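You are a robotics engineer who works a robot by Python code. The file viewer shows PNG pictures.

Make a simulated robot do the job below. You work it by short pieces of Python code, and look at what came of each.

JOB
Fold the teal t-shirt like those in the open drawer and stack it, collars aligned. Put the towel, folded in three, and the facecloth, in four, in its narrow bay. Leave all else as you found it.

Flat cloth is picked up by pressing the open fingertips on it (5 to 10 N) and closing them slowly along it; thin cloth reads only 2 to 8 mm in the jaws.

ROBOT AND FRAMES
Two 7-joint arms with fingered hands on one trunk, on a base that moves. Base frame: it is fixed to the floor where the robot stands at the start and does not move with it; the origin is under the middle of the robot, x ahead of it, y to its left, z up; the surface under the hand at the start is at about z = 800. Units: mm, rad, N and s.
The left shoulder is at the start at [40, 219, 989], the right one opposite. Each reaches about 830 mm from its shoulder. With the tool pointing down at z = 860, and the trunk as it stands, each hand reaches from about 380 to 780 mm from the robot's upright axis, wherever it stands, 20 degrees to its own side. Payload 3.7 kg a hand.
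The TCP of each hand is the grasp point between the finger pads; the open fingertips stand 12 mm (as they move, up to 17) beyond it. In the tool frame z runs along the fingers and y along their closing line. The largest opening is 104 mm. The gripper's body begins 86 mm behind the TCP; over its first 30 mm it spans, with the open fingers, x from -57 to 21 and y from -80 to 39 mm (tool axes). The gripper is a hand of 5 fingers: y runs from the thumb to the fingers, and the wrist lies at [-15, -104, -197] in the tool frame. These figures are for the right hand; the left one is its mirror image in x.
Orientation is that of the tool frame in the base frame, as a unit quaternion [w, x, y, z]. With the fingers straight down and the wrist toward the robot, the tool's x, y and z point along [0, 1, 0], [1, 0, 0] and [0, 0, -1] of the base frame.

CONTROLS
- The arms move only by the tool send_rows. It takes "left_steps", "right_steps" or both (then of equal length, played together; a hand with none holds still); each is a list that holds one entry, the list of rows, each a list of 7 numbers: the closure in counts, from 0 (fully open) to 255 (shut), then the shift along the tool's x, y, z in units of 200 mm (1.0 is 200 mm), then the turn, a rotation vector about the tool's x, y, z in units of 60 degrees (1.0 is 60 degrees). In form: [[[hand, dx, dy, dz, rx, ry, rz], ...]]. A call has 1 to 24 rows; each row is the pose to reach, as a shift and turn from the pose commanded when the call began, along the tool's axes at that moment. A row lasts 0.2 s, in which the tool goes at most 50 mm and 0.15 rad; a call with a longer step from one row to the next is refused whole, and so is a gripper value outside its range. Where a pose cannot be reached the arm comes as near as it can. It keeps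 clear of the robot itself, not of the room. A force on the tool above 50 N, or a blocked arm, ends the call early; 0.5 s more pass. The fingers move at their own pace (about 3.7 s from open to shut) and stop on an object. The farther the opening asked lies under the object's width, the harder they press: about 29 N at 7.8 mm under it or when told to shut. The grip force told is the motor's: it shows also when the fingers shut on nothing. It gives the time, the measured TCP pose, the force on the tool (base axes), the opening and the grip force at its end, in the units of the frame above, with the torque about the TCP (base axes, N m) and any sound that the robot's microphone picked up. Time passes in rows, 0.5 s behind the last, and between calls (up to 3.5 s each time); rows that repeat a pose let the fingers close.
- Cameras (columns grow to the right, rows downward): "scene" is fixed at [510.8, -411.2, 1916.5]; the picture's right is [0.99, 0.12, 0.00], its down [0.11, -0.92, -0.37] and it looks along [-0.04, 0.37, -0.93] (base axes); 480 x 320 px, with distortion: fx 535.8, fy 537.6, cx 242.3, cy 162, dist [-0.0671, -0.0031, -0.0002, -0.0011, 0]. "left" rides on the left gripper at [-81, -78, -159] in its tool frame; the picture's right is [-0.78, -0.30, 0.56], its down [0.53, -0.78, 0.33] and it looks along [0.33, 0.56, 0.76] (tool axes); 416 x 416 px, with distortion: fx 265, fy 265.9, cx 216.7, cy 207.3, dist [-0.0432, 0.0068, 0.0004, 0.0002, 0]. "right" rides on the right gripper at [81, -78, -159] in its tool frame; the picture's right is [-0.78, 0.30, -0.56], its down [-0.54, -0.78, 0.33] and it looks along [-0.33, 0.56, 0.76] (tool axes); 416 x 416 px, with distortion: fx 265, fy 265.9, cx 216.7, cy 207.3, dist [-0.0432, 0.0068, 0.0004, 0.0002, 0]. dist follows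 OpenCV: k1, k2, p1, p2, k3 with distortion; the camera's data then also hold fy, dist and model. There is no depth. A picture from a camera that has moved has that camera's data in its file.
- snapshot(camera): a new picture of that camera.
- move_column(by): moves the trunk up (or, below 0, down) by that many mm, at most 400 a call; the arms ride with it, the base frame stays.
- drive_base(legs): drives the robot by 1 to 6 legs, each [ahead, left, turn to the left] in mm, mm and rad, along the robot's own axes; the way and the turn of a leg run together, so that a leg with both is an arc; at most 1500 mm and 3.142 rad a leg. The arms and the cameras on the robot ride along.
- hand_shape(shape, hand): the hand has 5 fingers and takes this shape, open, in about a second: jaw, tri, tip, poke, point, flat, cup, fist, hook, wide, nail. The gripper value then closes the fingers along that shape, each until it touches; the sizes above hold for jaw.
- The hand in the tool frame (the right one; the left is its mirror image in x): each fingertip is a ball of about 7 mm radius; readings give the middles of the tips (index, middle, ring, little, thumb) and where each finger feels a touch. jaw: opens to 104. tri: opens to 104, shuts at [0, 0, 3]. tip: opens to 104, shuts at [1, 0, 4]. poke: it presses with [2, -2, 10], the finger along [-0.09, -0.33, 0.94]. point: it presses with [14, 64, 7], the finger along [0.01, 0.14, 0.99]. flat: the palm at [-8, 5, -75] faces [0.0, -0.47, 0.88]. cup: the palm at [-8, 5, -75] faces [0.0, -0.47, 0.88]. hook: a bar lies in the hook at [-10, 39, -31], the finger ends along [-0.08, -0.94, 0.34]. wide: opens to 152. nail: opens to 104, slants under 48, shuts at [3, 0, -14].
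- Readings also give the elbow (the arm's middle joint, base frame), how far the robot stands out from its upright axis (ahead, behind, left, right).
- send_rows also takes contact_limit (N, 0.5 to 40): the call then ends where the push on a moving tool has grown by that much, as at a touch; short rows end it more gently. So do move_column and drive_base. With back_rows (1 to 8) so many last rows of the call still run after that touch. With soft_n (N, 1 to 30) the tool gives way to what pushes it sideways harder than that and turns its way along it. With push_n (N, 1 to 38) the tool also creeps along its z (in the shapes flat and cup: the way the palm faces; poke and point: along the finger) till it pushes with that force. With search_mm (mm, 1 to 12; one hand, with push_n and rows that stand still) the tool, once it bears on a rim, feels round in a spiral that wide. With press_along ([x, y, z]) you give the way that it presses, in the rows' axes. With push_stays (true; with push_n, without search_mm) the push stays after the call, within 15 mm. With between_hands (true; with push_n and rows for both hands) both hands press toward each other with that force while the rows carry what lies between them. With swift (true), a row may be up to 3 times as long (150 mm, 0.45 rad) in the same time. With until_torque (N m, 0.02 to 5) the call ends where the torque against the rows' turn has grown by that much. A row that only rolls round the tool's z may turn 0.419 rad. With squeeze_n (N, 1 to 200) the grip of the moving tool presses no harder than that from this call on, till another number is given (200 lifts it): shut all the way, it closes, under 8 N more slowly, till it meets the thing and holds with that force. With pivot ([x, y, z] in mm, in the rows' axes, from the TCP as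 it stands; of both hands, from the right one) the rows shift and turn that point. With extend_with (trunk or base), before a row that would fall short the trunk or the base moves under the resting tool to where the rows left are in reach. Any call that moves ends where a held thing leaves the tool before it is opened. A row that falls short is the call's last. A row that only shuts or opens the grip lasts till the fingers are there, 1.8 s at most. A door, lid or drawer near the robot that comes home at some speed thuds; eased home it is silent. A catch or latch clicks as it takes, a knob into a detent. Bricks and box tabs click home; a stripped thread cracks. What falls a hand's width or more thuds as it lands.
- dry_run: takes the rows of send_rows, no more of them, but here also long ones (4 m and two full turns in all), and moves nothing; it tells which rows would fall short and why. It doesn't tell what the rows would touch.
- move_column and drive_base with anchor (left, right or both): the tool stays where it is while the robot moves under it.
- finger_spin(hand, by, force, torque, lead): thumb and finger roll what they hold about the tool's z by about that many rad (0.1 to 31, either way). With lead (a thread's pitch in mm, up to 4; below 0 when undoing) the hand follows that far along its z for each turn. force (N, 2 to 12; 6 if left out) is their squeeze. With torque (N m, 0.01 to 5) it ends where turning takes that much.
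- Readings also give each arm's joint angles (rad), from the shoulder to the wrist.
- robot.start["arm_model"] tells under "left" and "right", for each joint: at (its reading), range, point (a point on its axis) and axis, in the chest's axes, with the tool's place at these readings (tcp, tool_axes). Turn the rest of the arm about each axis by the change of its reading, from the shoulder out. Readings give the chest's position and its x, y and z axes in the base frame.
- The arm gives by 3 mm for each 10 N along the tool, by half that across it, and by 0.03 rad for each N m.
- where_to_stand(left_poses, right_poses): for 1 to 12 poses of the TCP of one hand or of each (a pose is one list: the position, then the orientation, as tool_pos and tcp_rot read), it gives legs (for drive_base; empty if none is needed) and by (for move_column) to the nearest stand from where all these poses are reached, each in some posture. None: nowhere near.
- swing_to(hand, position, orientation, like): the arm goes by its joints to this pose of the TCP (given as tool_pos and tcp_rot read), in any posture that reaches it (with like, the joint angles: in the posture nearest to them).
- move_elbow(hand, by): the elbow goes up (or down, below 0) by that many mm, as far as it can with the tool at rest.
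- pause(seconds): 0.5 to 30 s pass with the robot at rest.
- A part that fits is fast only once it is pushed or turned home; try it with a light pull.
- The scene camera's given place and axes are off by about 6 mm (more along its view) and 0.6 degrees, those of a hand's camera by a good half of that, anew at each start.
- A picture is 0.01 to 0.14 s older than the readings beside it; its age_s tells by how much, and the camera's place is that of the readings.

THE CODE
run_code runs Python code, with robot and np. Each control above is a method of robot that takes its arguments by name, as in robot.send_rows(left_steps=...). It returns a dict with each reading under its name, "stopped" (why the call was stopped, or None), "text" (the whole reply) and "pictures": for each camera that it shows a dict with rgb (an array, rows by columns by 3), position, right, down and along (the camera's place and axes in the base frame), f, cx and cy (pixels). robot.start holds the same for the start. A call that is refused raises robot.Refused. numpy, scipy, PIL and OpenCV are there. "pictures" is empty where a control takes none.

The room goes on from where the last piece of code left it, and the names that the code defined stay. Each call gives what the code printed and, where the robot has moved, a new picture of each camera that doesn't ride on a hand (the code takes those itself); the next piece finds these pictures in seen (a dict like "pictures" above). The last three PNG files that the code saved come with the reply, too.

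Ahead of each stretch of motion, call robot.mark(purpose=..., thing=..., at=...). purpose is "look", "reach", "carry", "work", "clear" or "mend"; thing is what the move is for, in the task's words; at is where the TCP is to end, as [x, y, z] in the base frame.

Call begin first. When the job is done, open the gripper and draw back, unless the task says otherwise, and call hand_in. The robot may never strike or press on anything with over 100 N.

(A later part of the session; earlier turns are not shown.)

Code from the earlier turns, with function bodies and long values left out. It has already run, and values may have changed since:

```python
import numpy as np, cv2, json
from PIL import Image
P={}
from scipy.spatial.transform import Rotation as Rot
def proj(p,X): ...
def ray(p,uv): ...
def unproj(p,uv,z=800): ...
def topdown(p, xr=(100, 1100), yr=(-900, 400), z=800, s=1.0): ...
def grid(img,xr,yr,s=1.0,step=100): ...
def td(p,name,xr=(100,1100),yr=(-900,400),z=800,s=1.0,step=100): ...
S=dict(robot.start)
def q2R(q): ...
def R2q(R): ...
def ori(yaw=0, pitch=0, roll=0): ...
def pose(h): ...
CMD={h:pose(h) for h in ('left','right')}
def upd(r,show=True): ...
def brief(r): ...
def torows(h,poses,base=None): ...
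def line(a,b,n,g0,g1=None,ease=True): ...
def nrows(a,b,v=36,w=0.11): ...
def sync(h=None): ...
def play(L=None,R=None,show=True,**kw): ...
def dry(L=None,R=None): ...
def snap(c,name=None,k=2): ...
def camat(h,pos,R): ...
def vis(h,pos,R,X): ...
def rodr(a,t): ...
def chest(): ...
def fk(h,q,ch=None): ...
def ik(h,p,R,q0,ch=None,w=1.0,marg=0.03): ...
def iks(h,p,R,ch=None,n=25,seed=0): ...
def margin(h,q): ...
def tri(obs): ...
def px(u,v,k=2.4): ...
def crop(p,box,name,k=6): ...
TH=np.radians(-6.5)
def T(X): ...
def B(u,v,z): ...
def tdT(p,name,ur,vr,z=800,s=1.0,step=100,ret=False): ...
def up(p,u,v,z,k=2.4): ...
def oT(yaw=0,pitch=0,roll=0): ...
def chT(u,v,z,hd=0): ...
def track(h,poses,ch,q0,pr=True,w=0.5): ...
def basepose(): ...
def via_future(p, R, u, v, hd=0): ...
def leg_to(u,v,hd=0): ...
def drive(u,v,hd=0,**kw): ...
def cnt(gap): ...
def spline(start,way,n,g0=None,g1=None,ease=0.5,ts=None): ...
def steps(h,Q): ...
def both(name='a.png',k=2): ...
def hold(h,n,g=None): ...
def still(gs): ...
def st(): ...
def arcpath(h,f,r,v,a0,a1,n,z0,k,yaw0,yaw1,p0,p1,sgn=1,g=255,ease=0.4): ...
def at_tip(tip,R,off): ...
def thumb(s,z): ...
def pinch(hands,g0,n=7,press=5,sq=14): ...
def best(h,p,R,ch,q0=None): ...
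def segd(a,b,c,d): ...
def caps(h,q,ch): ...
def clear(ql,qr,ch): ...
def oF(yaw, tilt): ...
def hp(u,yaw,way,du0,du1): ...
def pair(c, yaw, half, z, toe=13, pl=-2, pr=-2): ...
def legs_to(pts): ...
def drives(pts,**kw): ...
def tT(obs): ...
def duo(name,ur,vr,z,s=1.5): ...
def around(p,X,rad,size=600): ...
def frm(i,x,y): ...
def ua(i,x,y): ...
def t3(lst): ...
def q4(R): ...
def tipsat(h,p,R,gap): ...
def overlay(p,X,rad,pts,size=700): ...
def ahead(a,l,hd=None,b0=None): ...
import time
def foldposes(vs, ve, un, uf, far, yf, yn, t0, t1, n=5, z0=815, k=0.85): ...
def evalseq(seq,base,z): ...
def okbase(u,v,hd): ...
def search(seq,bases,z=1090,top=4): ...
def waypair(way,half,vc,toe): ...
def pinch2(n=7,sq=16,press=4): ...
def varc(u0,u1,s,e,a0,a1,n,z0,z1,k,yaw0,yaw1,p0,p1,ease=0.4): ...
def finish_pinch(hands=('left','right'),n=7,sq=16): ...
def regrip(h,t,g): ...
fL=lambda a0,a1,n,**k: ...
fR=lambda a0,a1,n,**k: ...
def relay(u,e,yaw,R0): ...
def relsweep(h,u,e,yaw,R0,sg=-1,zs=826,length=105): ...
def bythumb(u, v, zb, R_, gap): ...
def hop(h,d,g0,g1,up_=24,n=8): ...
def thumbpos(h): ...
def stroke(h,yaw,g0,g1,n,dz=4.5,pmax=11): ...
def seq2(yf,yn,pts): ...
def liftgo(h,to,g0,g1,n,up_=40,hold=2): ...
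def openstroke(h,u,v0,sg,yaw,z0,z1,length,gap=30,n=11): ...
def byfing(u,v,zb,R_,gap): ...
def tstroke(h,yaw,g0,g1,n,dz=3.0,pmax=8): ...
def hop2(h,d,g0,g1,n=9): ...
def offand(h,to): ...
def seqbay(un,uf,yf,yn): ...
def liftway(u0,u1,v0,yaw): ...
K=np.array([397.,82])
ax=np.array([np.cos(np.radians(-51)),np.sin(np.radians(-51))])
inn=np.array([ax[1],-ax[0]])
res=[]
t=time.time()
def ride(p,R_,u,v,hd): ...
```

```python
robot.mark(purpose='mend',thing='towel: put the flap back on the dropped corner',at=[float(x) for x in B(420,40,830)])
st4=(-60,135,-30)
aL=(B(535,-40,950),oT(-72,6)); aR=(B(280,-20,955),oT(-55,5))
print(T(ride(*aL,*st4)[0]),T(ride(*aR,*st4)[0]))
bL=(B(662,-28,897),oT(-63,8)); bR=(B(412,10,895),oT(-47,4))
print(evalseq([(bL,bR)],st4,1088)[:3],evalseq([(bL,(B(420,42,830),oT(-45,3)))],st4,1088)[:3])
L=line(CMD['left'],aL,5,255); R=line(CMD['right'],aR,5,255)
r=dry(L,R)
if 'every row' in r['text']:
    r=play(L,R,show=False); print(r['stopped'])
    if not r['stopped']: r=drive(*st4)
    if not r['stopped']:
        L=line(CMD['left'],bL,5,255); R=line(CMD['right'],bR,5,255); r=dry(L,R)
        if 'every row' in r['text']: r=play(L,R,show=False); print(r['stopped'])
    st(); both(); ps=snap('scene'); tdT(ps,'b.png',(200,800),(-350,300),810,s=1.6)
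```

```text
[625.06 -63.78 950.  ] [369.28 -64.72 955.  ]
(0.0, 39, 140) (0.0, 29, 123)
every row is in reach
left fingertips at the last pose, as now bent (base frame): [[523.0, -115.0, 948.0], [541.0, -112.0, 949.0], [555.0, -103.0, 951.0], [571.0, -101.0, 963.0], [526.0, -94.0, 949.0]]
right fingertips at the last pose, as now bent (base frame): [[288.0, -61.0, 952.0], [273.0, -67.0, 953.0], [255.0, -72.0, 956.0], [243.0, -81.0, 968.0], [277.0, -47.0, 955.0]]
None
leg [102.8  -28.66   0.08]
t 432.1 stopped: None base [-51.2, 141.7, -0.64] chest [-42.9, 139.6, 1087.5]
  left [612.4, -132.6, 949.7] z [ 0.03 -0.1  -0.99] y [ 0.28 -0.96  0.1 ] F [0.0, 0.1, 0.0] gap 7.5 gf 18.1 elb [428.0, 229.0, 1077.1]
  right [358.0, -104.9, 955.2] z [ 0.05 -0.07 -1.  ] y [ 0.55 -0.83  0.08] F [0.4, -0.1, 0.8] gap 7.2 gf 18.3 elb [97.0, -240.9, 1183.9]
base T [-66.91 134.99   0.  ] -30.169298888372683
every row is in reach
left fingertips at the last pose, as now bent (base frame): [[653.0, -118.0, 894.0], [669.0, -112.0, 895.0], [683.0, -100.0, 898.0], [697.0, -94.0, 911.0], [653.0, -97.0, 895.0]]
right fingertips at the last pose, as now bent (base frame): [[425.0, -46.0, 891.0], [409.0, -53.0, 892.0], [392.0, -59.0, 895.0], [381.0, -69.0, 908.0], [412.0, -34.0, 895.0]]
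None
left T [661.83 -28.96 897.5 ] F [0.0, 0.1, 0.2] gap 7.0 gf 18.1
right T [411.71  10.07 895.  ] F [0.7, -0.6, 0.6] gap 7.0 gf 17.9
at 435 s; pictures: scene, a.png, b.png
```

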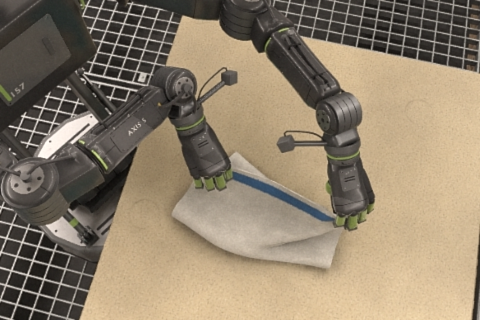

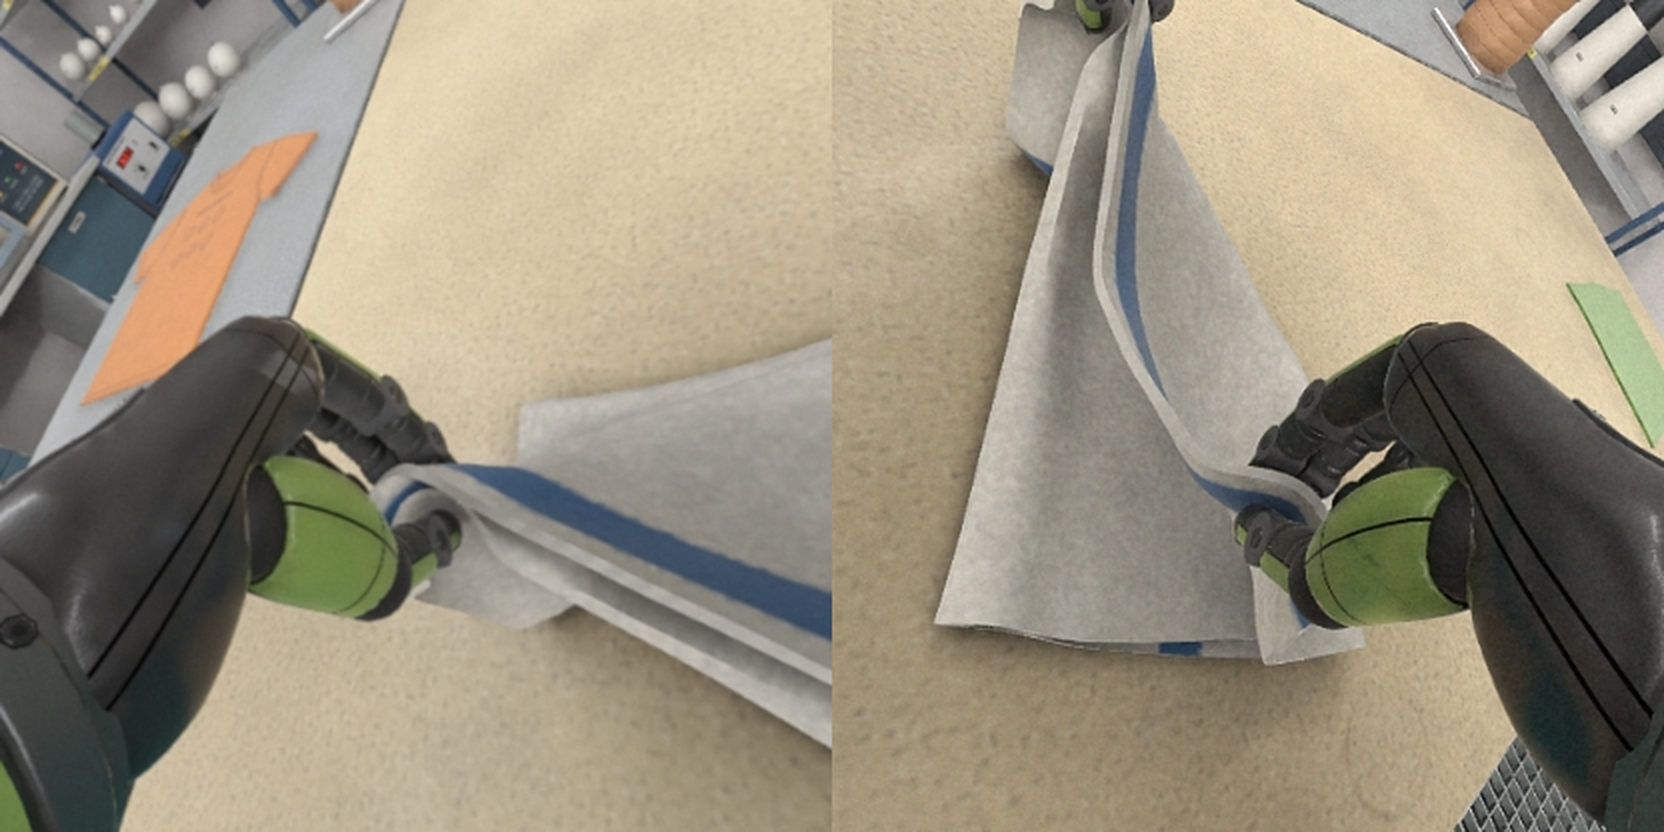

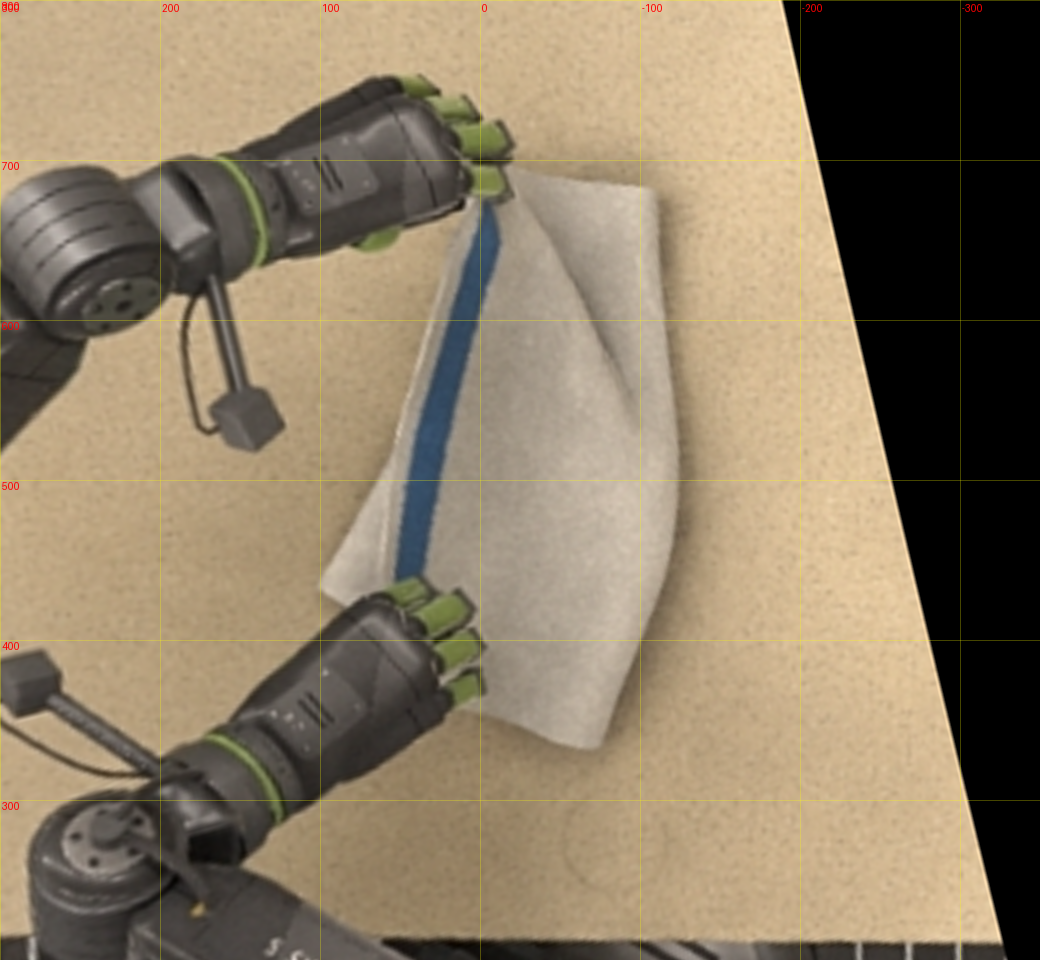

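```python
Kh=up(P['right'],105,625,815,2); Nh=up(P['right'],532,645,810,2); E=up(P['right'],170,350,820,2); print(Kh,Nh,E)
b,h=basepose(); bs=(T(b)[0],T(b)[1],np.degrees(h-TH)); print(bs)
for Lq in [CMD['left'],(B(675,-40,890),oT(-58,8))]:
  for yr in (-50,-42,-32):
    print(yr,evalseq([(Lq,(B(448,50,832),oT(yr,3)))],bs,1088)[:3],evalseq([(Lq,(B(445,40,820),oT(yr,2)))],bs,1088)[:3])
```

```text
[421.33 104.14 815.  ] [320.   -90.27 810.  ] [524.78  51.49 820.  ]
(np.float64(-67.01113158712131), np.float64(134.98180708307882), np.float64(-30.169298888372683))
-50 (12.8, 14, 126) (6.2, 25, 124)
-42 (2.1, 13, 126) (0.0, 26, 120)
-32 (0.0, 20, 125) (0.0, 34, 126)
-50 (12.8, 5, 126) (6.2, 16, 124)
-42 (2.1, 3, 126) (0.0, 18, 120)
-32 (0.0, 10, 125) (0.0, 25, 126)
at 435 s; pictures: none, as the robot has not moved
```

```python
print(T(S['left_elbow']),T(S['right_elbow']))
eR=(B(447,58,834),oT(-42,3))
R=spline(CMD['right'],[(B(436,45,872),oT(-44,3)),eR],6,255); L=line(CMD['left'],(CMD['left'][0]+B(0,-4,6),oT(-68,8)),6,255)
r=dry(L,R)
if 'every row' in r['text']:
    r=play(L,R); st(); both(); ps=snap('scene'); tdT(ps,'b.png',(200,800),(-350,300),810,s=1.6)
```

```text
[ 398.61  292.   1049.9 ] [ 166.55 -164.1  1112.1 ]
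every row is in reach
left fingertips at the last pose, as now bent (base frame): [[651.0, -122.0, 900.0], [668.0, -117.0, 901.0], [683.0, -106.0, 905.0], [697.0, -101.0, 916.0], [653.0, -101.0, 902.0]]
right fingertips at the last pose, as now bent (base frame): [[466.0, -1.0, 830.0], [450.0, -9.0, 830.0], [435.0, -17.0, 834.0], [424.0, -28.0, 846.0], [452.0, 10.0, 834.0]]
t 436.4 stopped: None base [-51.3, 141.7, -0.64] chest [-42.8, 140.6, 1087.8]
  left [654.3, -107.3, 904.0] z [ 0.04 -0.14 -0.99] y [ 0.26 -0.95  0.14] F [0.0, 0.2, 0.1] gap 7.0 gf 17.8 elb [427.1, 232.0, 1053.0]
  right [450.6, 7.3, 833.1] z [ 0.04 -0.04 -1.  ] y [ 0.66 -0.75  0.05] F [0.8, -0.8, 0.7] gap 7.0 gf 18.1 elb [161.0, -133.0, 1046.9]
   ["left joints allow a turn about the tool's z of: [0.175, -1.571]", "right joints allow a turn about the tool's z of: [0.175, -2.443]"]
left T [662.24 -32.54 904.  ] F [0.0, 0.2, 0.1] gap 7.0 gf 17.8
right T [446.88  58.26 833.1 ] F [0.8, -0.8, 0.7] gap 7.0 gf 18.1
at 437 s; pictures: scene, a.png, b.png
```

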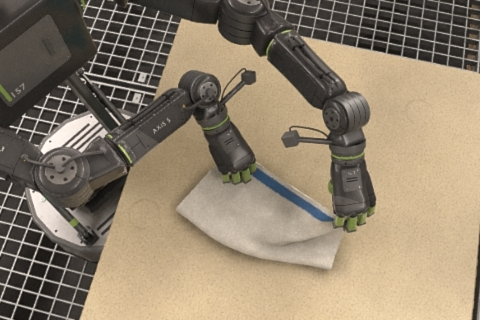

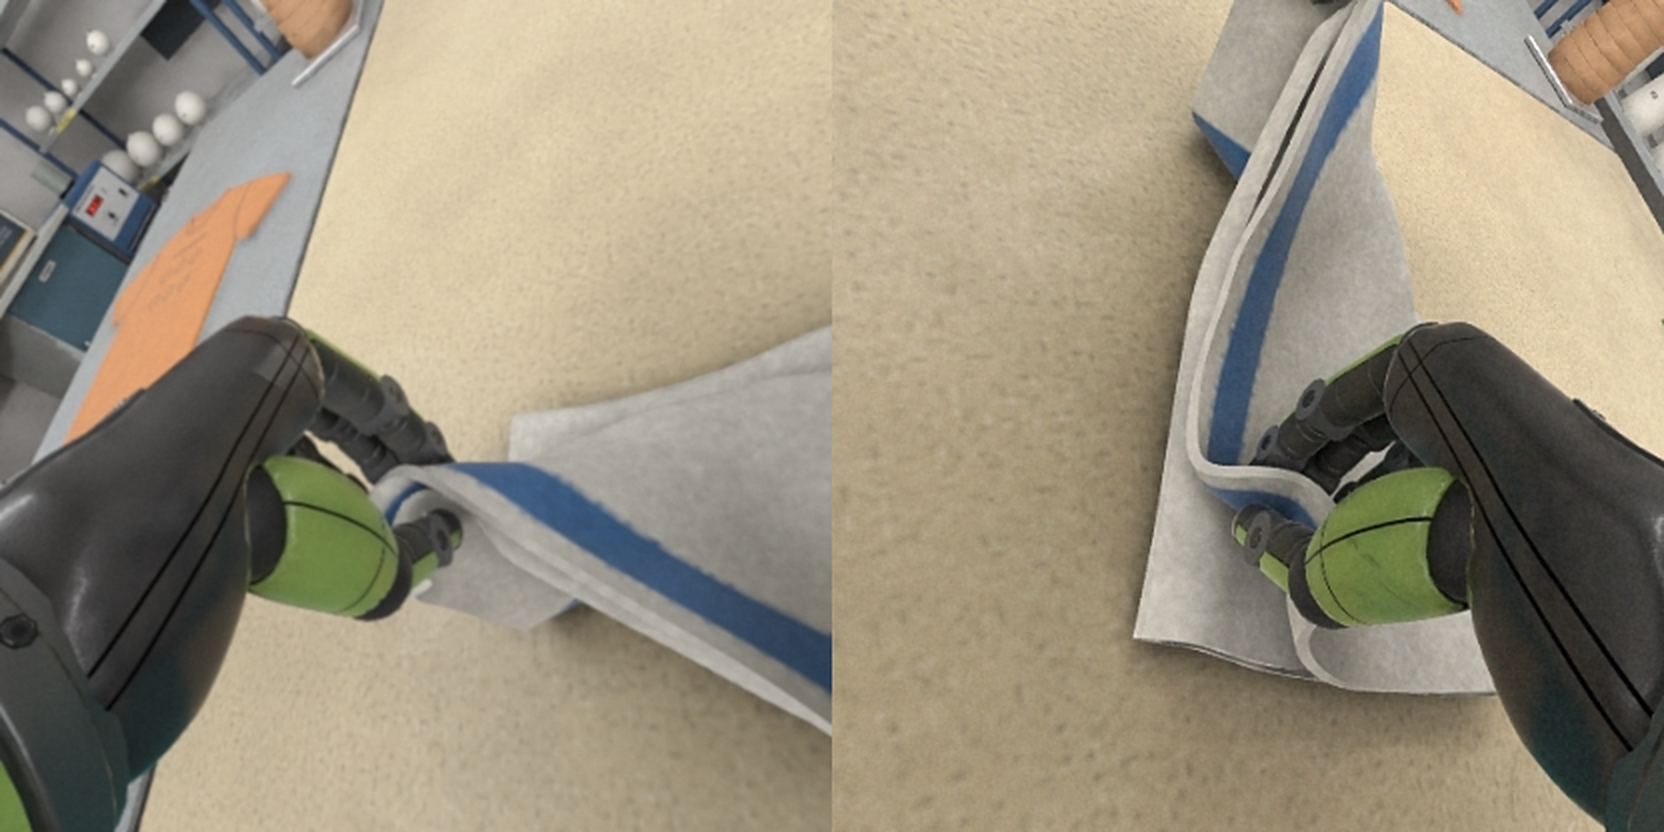

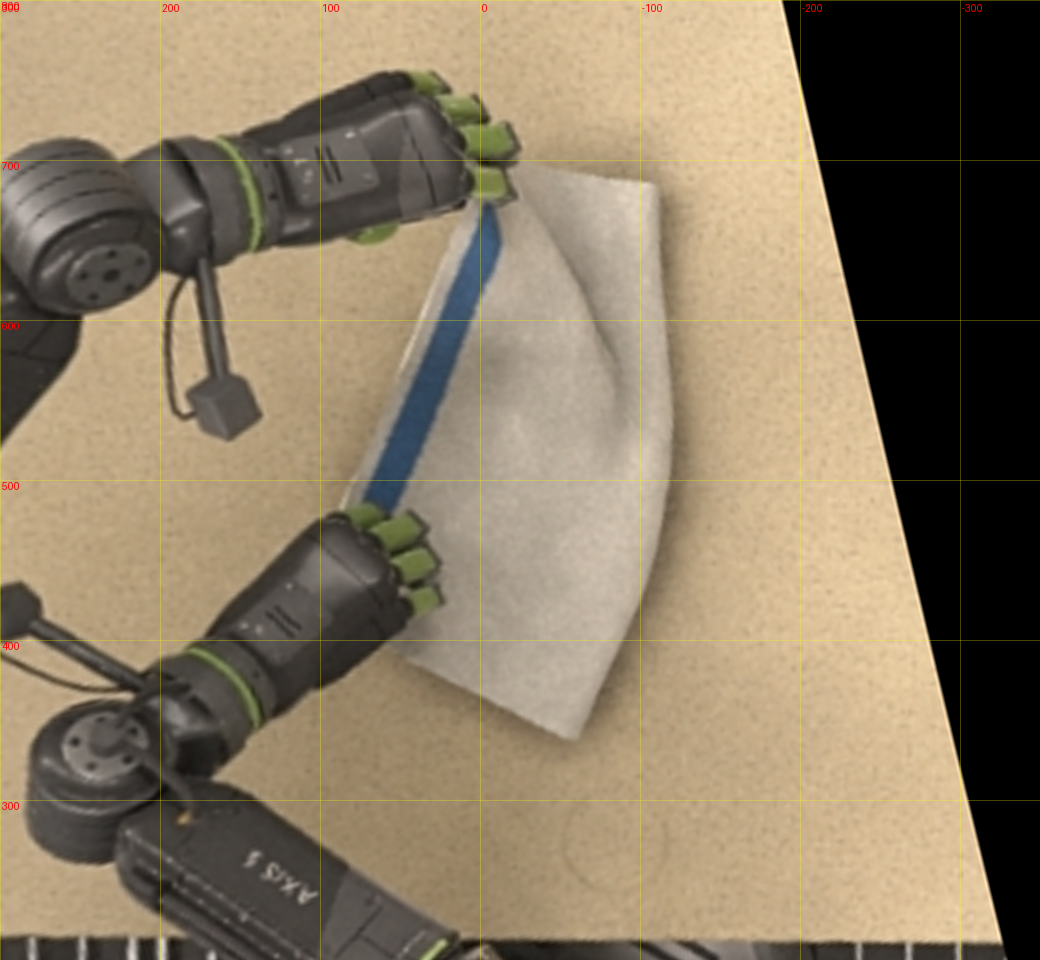

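```python
p0,R0=CMD['right']; g56=cnt(56)
R=[(p0,R0,cnt(20))]+line((p0,R0),(B(459,78,833),oT(-36,0)),5,cnt(20),cnt(46))+line((B(459,78,833),oT(-36,0)),(B(447,56,868),oT(-40,2.5)),4,cnt(46),g56)
L=[(*CMD['left'],255)]*len(R)
r=dry(L,R)
if 'every row' in r['text']:
    r=play(L,R,show=False); print(r['stopped']); st(); both(); ps=snap('scene'); tdT(ps,'b.png',(200,800),(-350,300),810,s=1.6)
```

```text
every row is in reach
left fingertips at the last pose, as now bent (base frame): [[651.0, -122.0, 900.0], [668.0, -117.0, 901.0], [683.0, -106.0, 905.0], [697.0, -101.0, 916.0], [653.0, -101.0, 902.0]]
right fingertips at the last pose, as now bent (base frame): [[466.0, -2.0, 864.0], [451.0, -11.0, 865.0], [435.0, -20.0, 869.0], [425.0, -31.0, 881.0], [452.0, 8.0, 869.0]]
None
left T [662.35 -32.63 903.7 ] F [0.1, 0.1, 0.2] gap 7.0 gf 17.8
right T [447.47  55.71 868.5 ] F [1.0, -0.8, 0.5] gap 55.6 gf 0.2
at 440 s; pictures: scene, a.png, b.png
```

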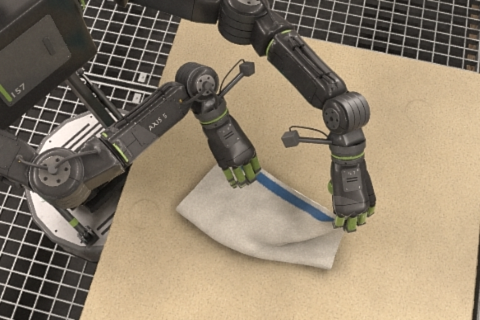

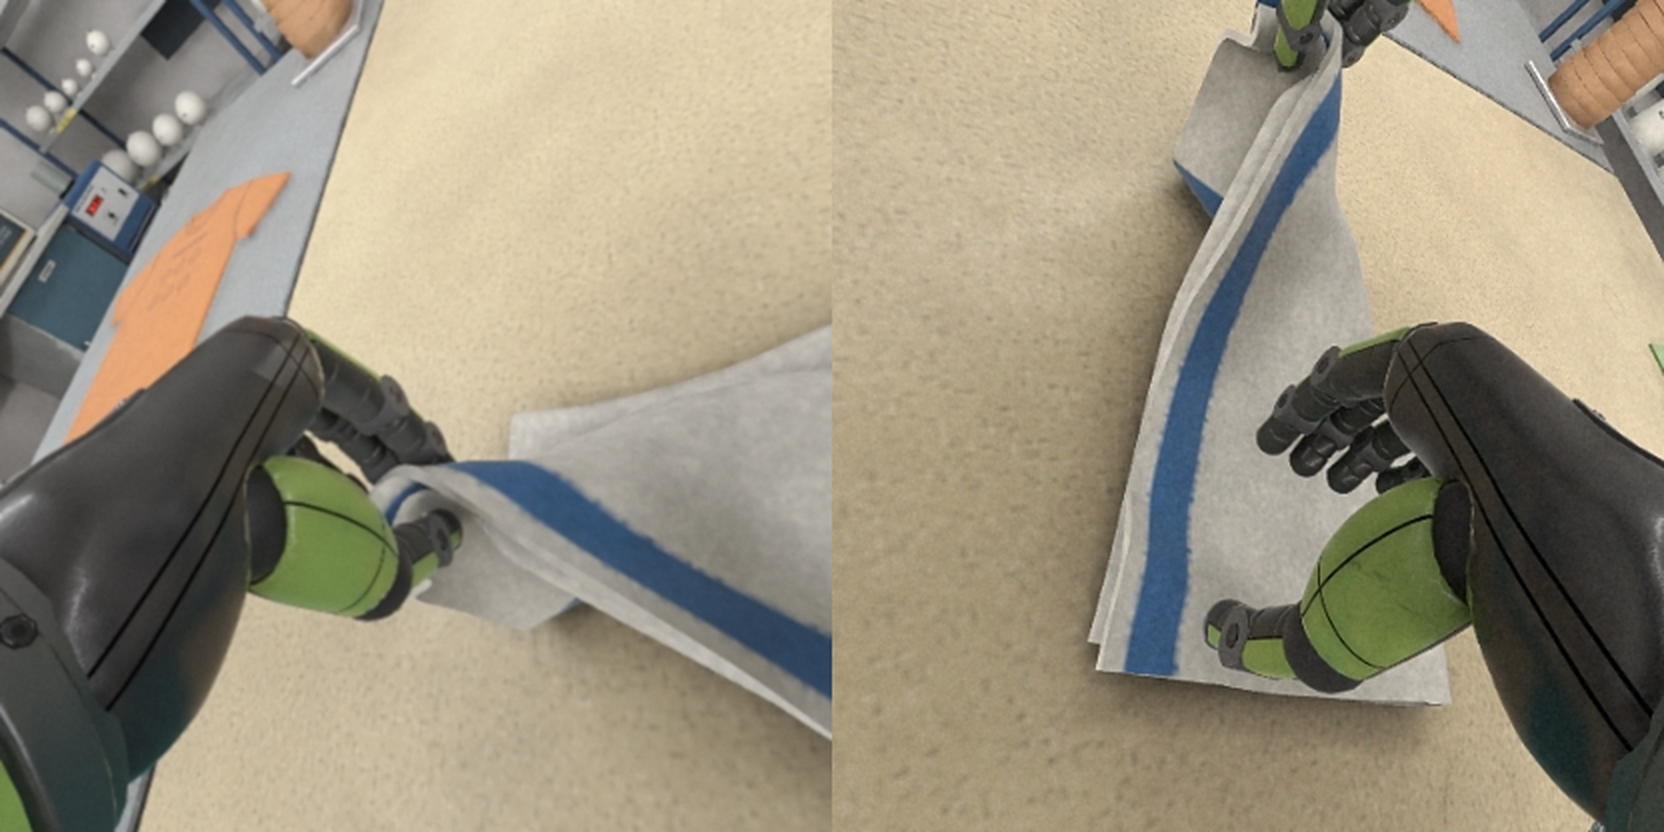

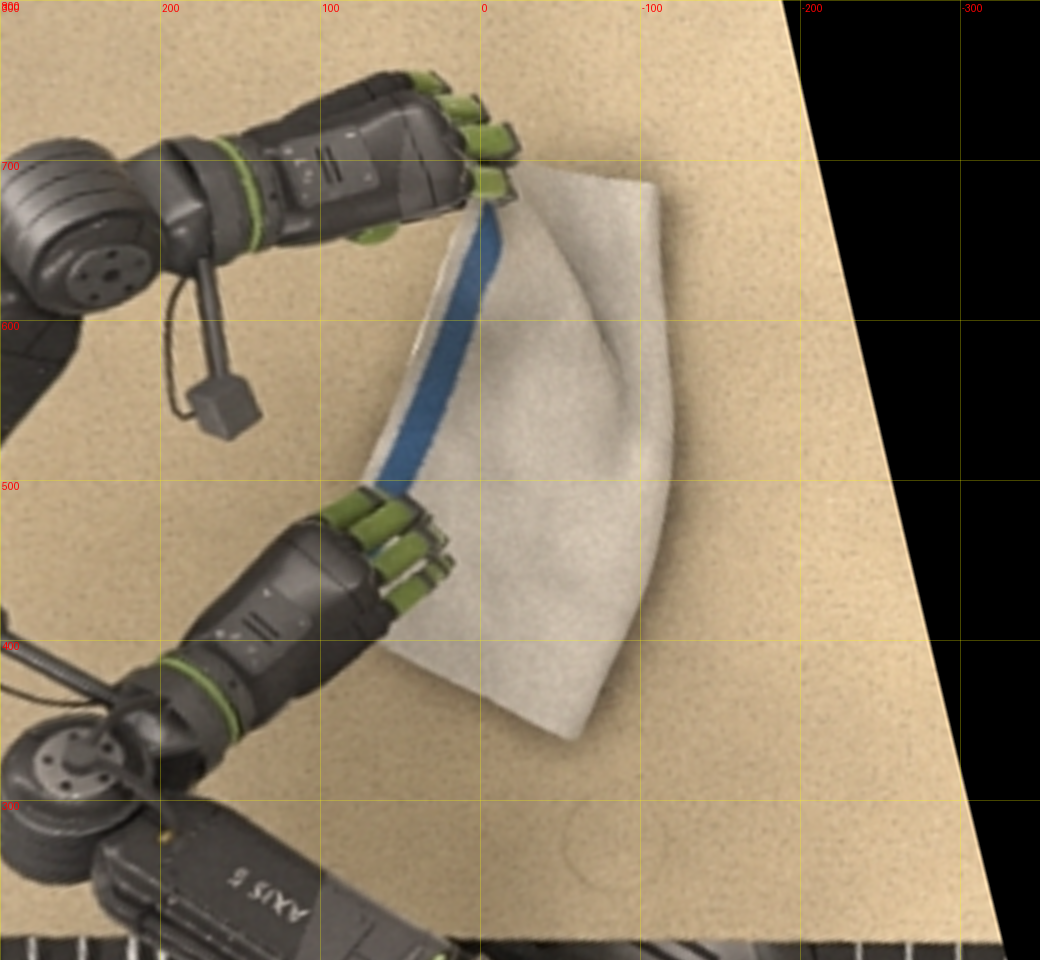

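```python
tR=(B(447,47,825),oT(-38,2.5))
pr=tipsat('right',tR[0]-[0,0,6],tR[1],56); c,_=overlay(P['right'],tR[0],80,pr); Image.fromarray(c).save('c.png')
R=line(CMD['right'],tR,4,g56); L=[(*CMD['left'],255)]*4
r=dry(L,R)
if 'every row' in r['text']:
    r=play(L,R,show=False); st()
    if not r['stopped']: r=pinch(('right',),g56,n=9,press=5,sq=20)
both(); ps=snap('scene'); tdT(ps,'b.png',(200,800),(-350,300),810,s=1.6)
```

```text
every row is in reach
left fingertips at the last pose, as now bent (base frame): [[651.0, -122.0, 900.0], [668.0, -117.0, 901.0], [683.0, -106.0, 905.0], [697.0, -101.0, 916.0], [653.0, -101.0, 902.0]]
right fingertips at the last pose, as now bent (base frame): [[479.0, -24.0, 823.0], [467.0, -37.0, 823.0], [455.0, -48.0, 827.0], [445.0, -60.0, 839.0], [423.0, 20.0, 821.0]]
left T [662.24 -32.54 903.9 ] F [0.0, 0.2, 0.2] gap 7.0 gf 18.2
right T [446.51  47.35 824.9 ] F [1.0, -0.5, 1.7] gap 55.9 gf 0.1
stopped None
left T [661.84 -32.59 903.8 ] F [-0.8, 0.8, -0.5] gap 7.0 gf 18.0
right T [448.58  45.98 820.  ] F [3.4, -2.1, 9.5] gap 17.2 gf 20.0
[[6.2, 16.6, 4.1], [-10.9, 18.1, 3.8], [-27.8, 14.8, 0.8], [-43.3, 13.4, -11.9], [0.6, -6.6, -0.2]]
at 447 s; pictures: scene, c.png, a.png, b.png
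```

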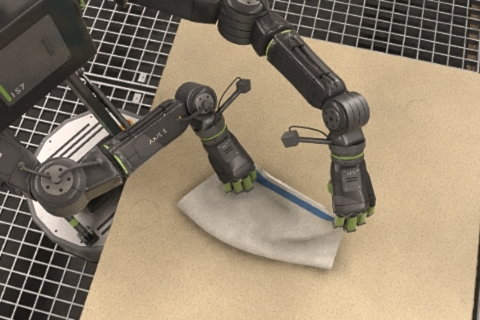

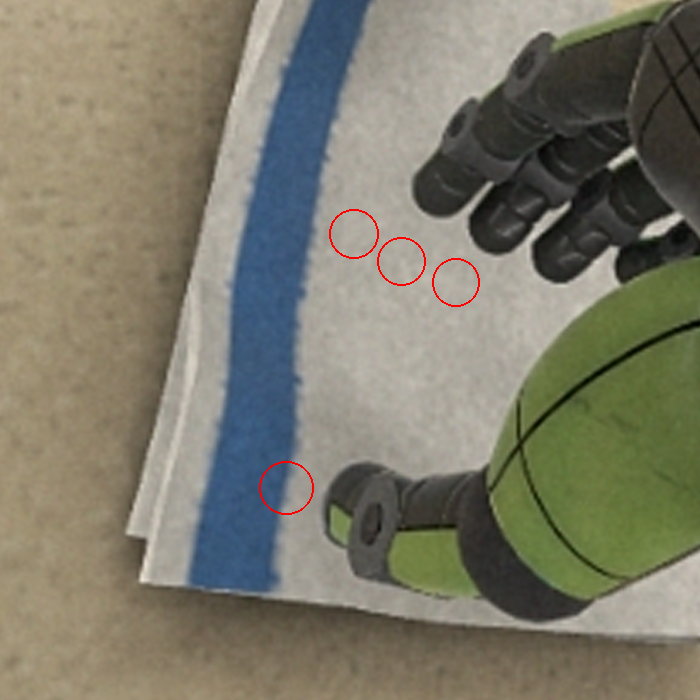

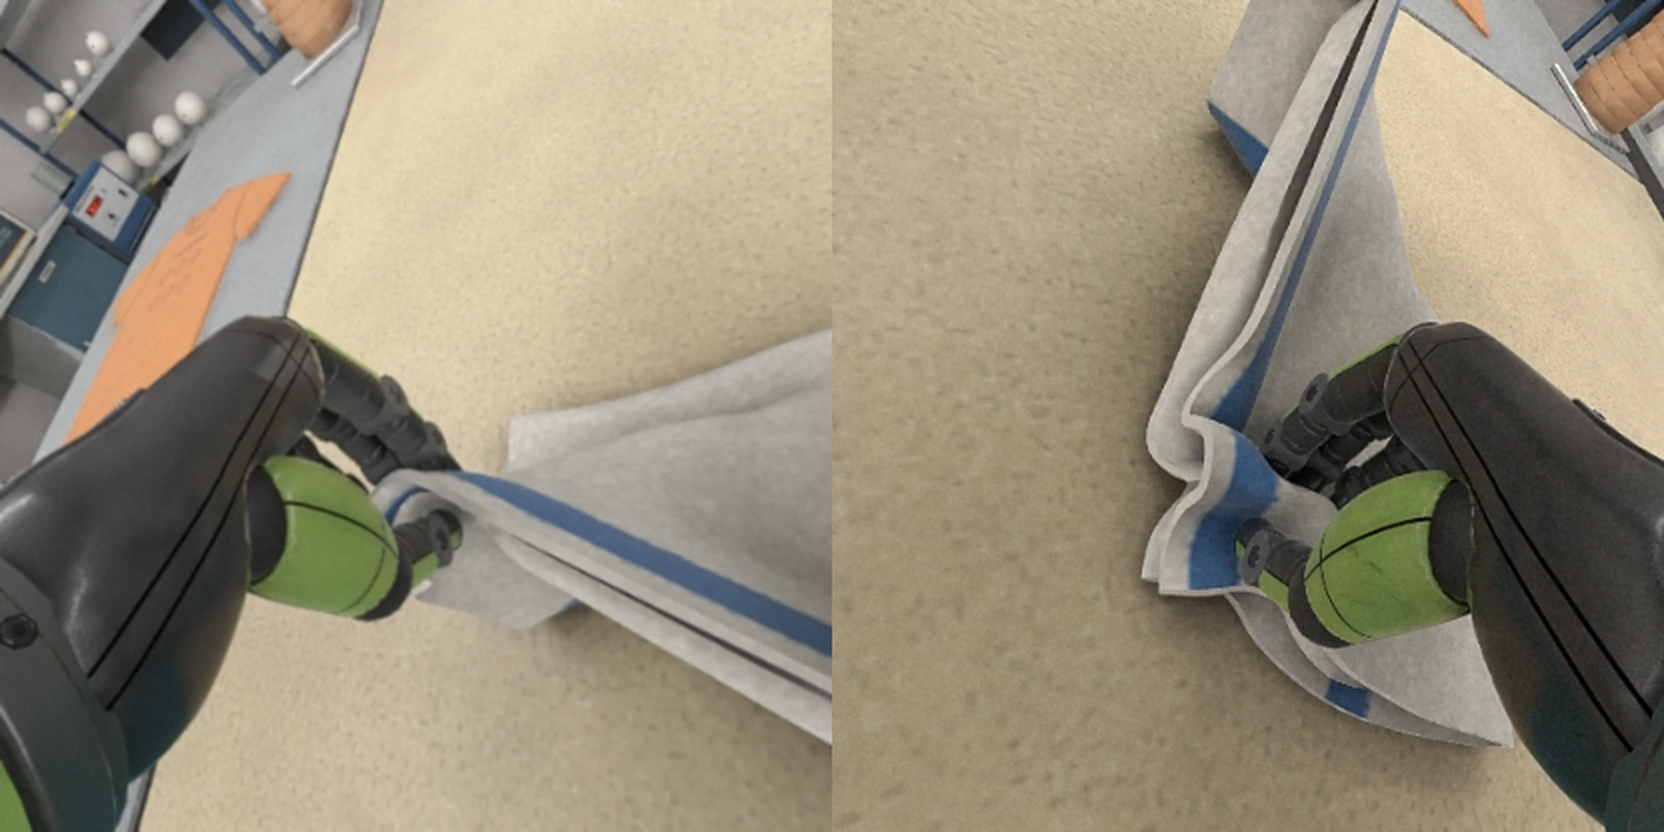

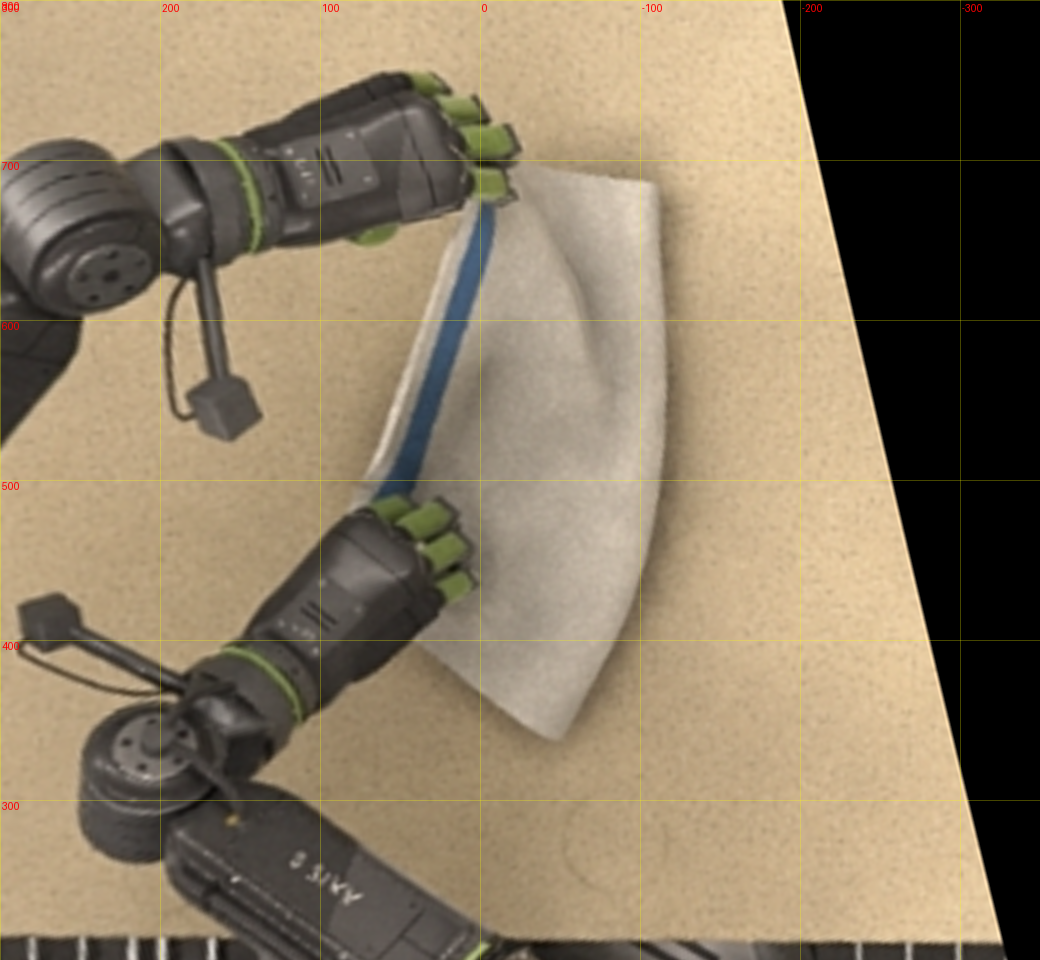

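```python
def seqbay2(un,uf,yf,yn):
    return [((B(uf,v,z),oT(yf,p)),(B(un,v-15,z-8),oT(yn,2))) for v,z,p in [(-1130,810,5),(-1070,740,12),(-1000,640,20)]]
for b_ in [(-586,-790,-38),(-586,-850,-32),(-586,-900,-25)]:
    for z in (1000,950): print(b_,z,[evalseq([q],b_,z)[:3] for q in seqbay2(-170,72,-76,-18)])
robot.mark(purpose='carry',thing='folded towel to the narrow bay',at=[float(x) for x in B(72,-1000,640)])
R=spline(CMD['right'],[(B(441,42,850),oT(-37,2)),(B(428,15,900),oT(-33,2))],5,255); L=line(CMD['left'],(B(660,-45,925),oT(-70,7)),5,255)
r=dry(L,R)
if 'every row' in r['text']:
    r=play(L,R,show=False); print(r['stopped']); st(); both()
```

```text
(-586, -790, -38) 1000 [(0.0, 135, 185), (0.0, 136, 163), (0.0, 139, 128)]
(-586, -790, -38) 950 [(0.0, 135, 185), (0.0, 136, 168), (0.0, 139, 136)]
(-586, -850, -32) 1000 [(0.0, 135, 173), (0.0, 136, 146), (0.0, 139, 115)]
(-586, -850, -32) 950 [(0.0, 135, 176), (0.0, 136, 152), (0.0, 139, 123)]
(-586, -900, -25) 1000 [(0.0, 135, 153), (0.0, 136, 133), (0.0, 138, 106)]
(-586, -900, -25) 950 [(0.0, 135, 156), (0.0, 136, 138), (0.0, 139, 112)]
every row is in reach
left fingertips at the last pose, as now bent (base frame): [[647.0, -134.0, 921.0], [664.0, -130.0, 922.0], [679.0, -120.0, 925.0], [693.0, -115.0, 937.0], [650.0, -113.0, 923.0]]
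right fingertips at the last pose, as now bent (base frame): [[443.0, -39.0, 897.0], [433.0, -53.0, 897.0], [420.0, -64.0, 900.0], [409.0, -74.0, 913.0], [421.0, -28.0, 901.0]]
None
left T [659.93 -44.98 924.3 ] F [0.0, 0.3, 0.0] gap 7.0 gf 18.0
right T [427.22  16.17 900.3 ] F [0.8, -1.1, 0.3] gap 11.8 gf 19.7
at 449 s; pictures: scene, a.png
```

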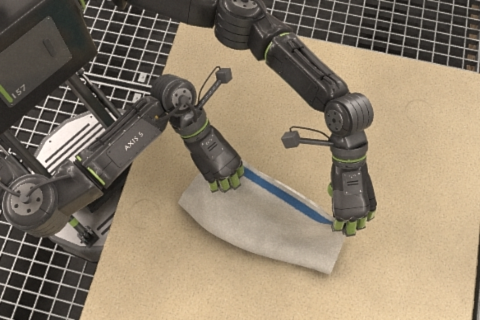

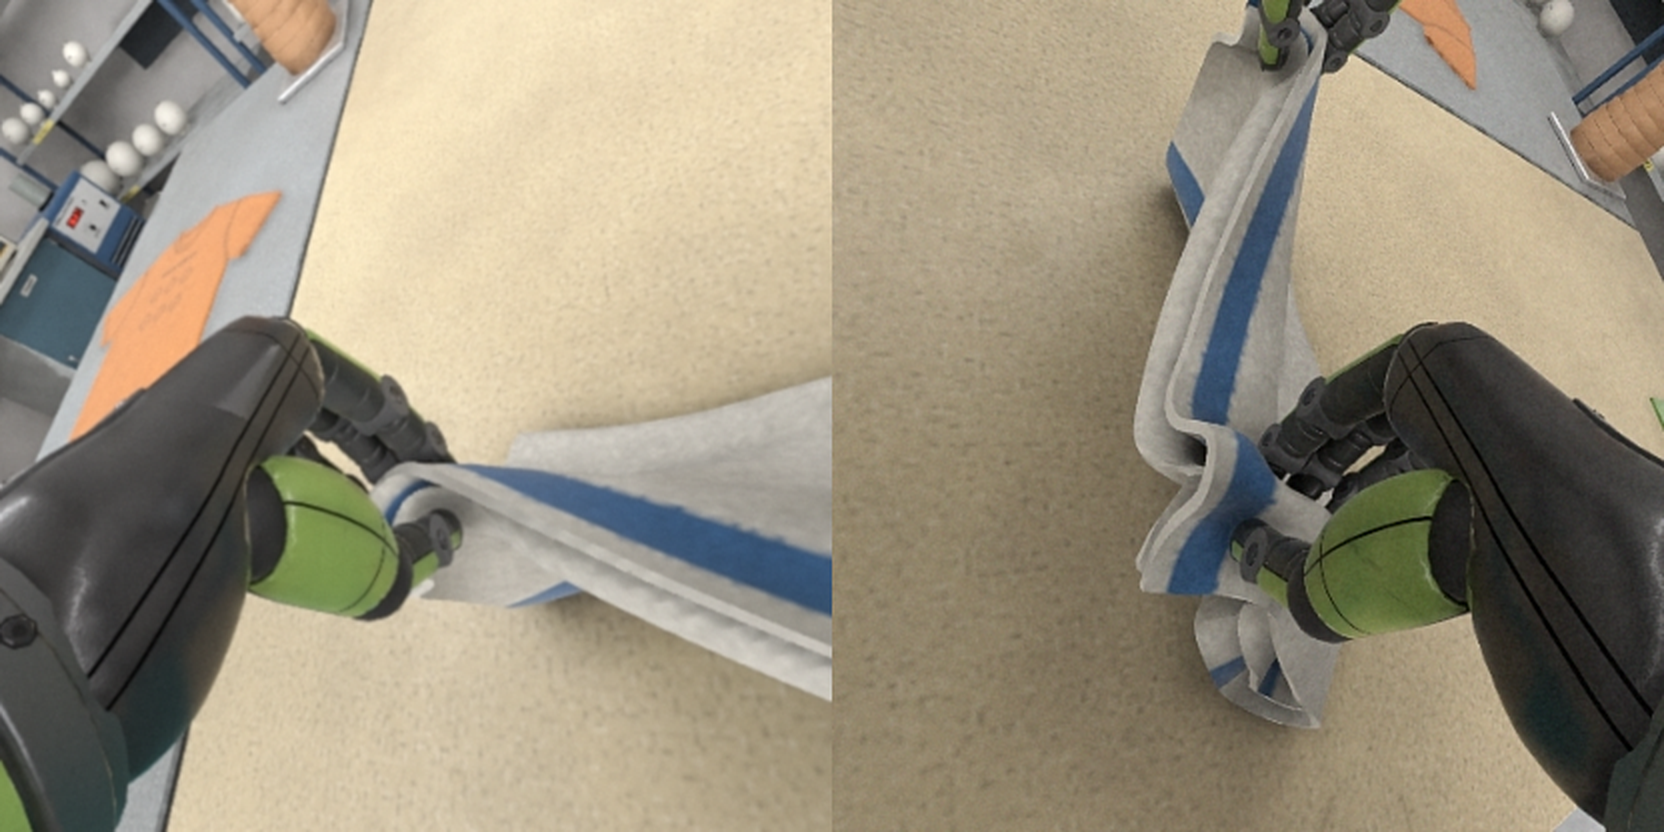

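```python
stB=(-598,-860,-30)
cL=via_future(B(57,-1110,1015),oT(-76,5),*stB); cR=via_future(B(-186,-1122,1000),oT(-18,2),*stB); print(T(cL[0]),T(cR[0]))
L=spline(CMD['left'],[(B(645,-85,975),oT(-73,6)),cL],9,255); R=spline(CMD['right'],[(B(405,-45,957),oT(-27,2)),cR],9,255)
print(steps('left',L),steps('right',R),[round(np.linalg.norm(a[0]-b[0])) for a,b in zip(L,R)]); r=dry(L,R)
if 'every row' in r['text']:
    r=play(L,R,show=False); print(r['stopped']); st(); both('c.png')
    if not r['stopped'] and S['right_finger_gap']>7.5:
        r=drives([(-598,-330,-30),stB]); st(); both()
```

```text
[ 587.25 -116.95 1015.  ] [ 344.21 -128.23 1000.  ]
(np.float64(19.1), 0.017) (np.float64(27.0), 0.039) [243, 244, 244, 245, 246, 246, 245, 244, 244]
every row is in reach
left fingertips at the last pose, as now bent (base frame): [[564.0, -197.0, 1011.0], [582.0, -194.0, 1012.0], [598.0, -186.0, 1016.0], [613.0, -183.0, 1028.0], [570.0, -177.0, 1013.0]]
right fingertips at the last pose, as now bent (base frame): [[345.0, -168.0, 997.0], [337.0, -184.0, 998.0], [328.0, -197.0, 1000.0], [320.0, -211.0, 1013.0], [322.0, -162.0, 1000.0]]
None
left T [ 585.84 -117.23 1015.  ] F [0.1, 0.2, -0.2] gap 5.5 gf 17.9
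right T [ 345.57 -129.41 1001.2 ] F [0.8, -0.7, 0.0] gap 10.8 gf 19.6
legs [[-226.37 -668.52    0.  ]
 [ 265.   -458.99    0.  ]]
t 459.3 stopped: None base [-702.1, -781.4, -0.65] chest [-697.7, -782.7, 1087.7]
  left [-88.6, -1110.7, 1014.7] z [ 0.01 -0.09 -1.  ] y [ 0.12 -0.99  0.09] F [0.2, 0.2, 0.0] gap 4.0 gf 17.8 elb [-243.1, -752.1, 1113.9]
  right [-328.8, -1092.4, 1001.0] z [ 0.03 -0.02 -1.  ] y [ 0.91 -0.42  0.03] F [0.8, -1.0, 0.2] gap 10.2 gf 19.7 elb [-645.0, -1252.0, 1126.1]
base T [-609.13 -855.86    0.  ] -30.74225668350351
left T [   37.7  -1113.59  1014.7 ] F [0.2, 0.2, 0.0] gap 4.0 gf 17.8
right T [ -203.02 -1122.6   1001.  ] F [0.8, -1.0, 0.2] gap 10.2 gf 19.7
at 460 s; pictures: scene, c.png, a.png
```

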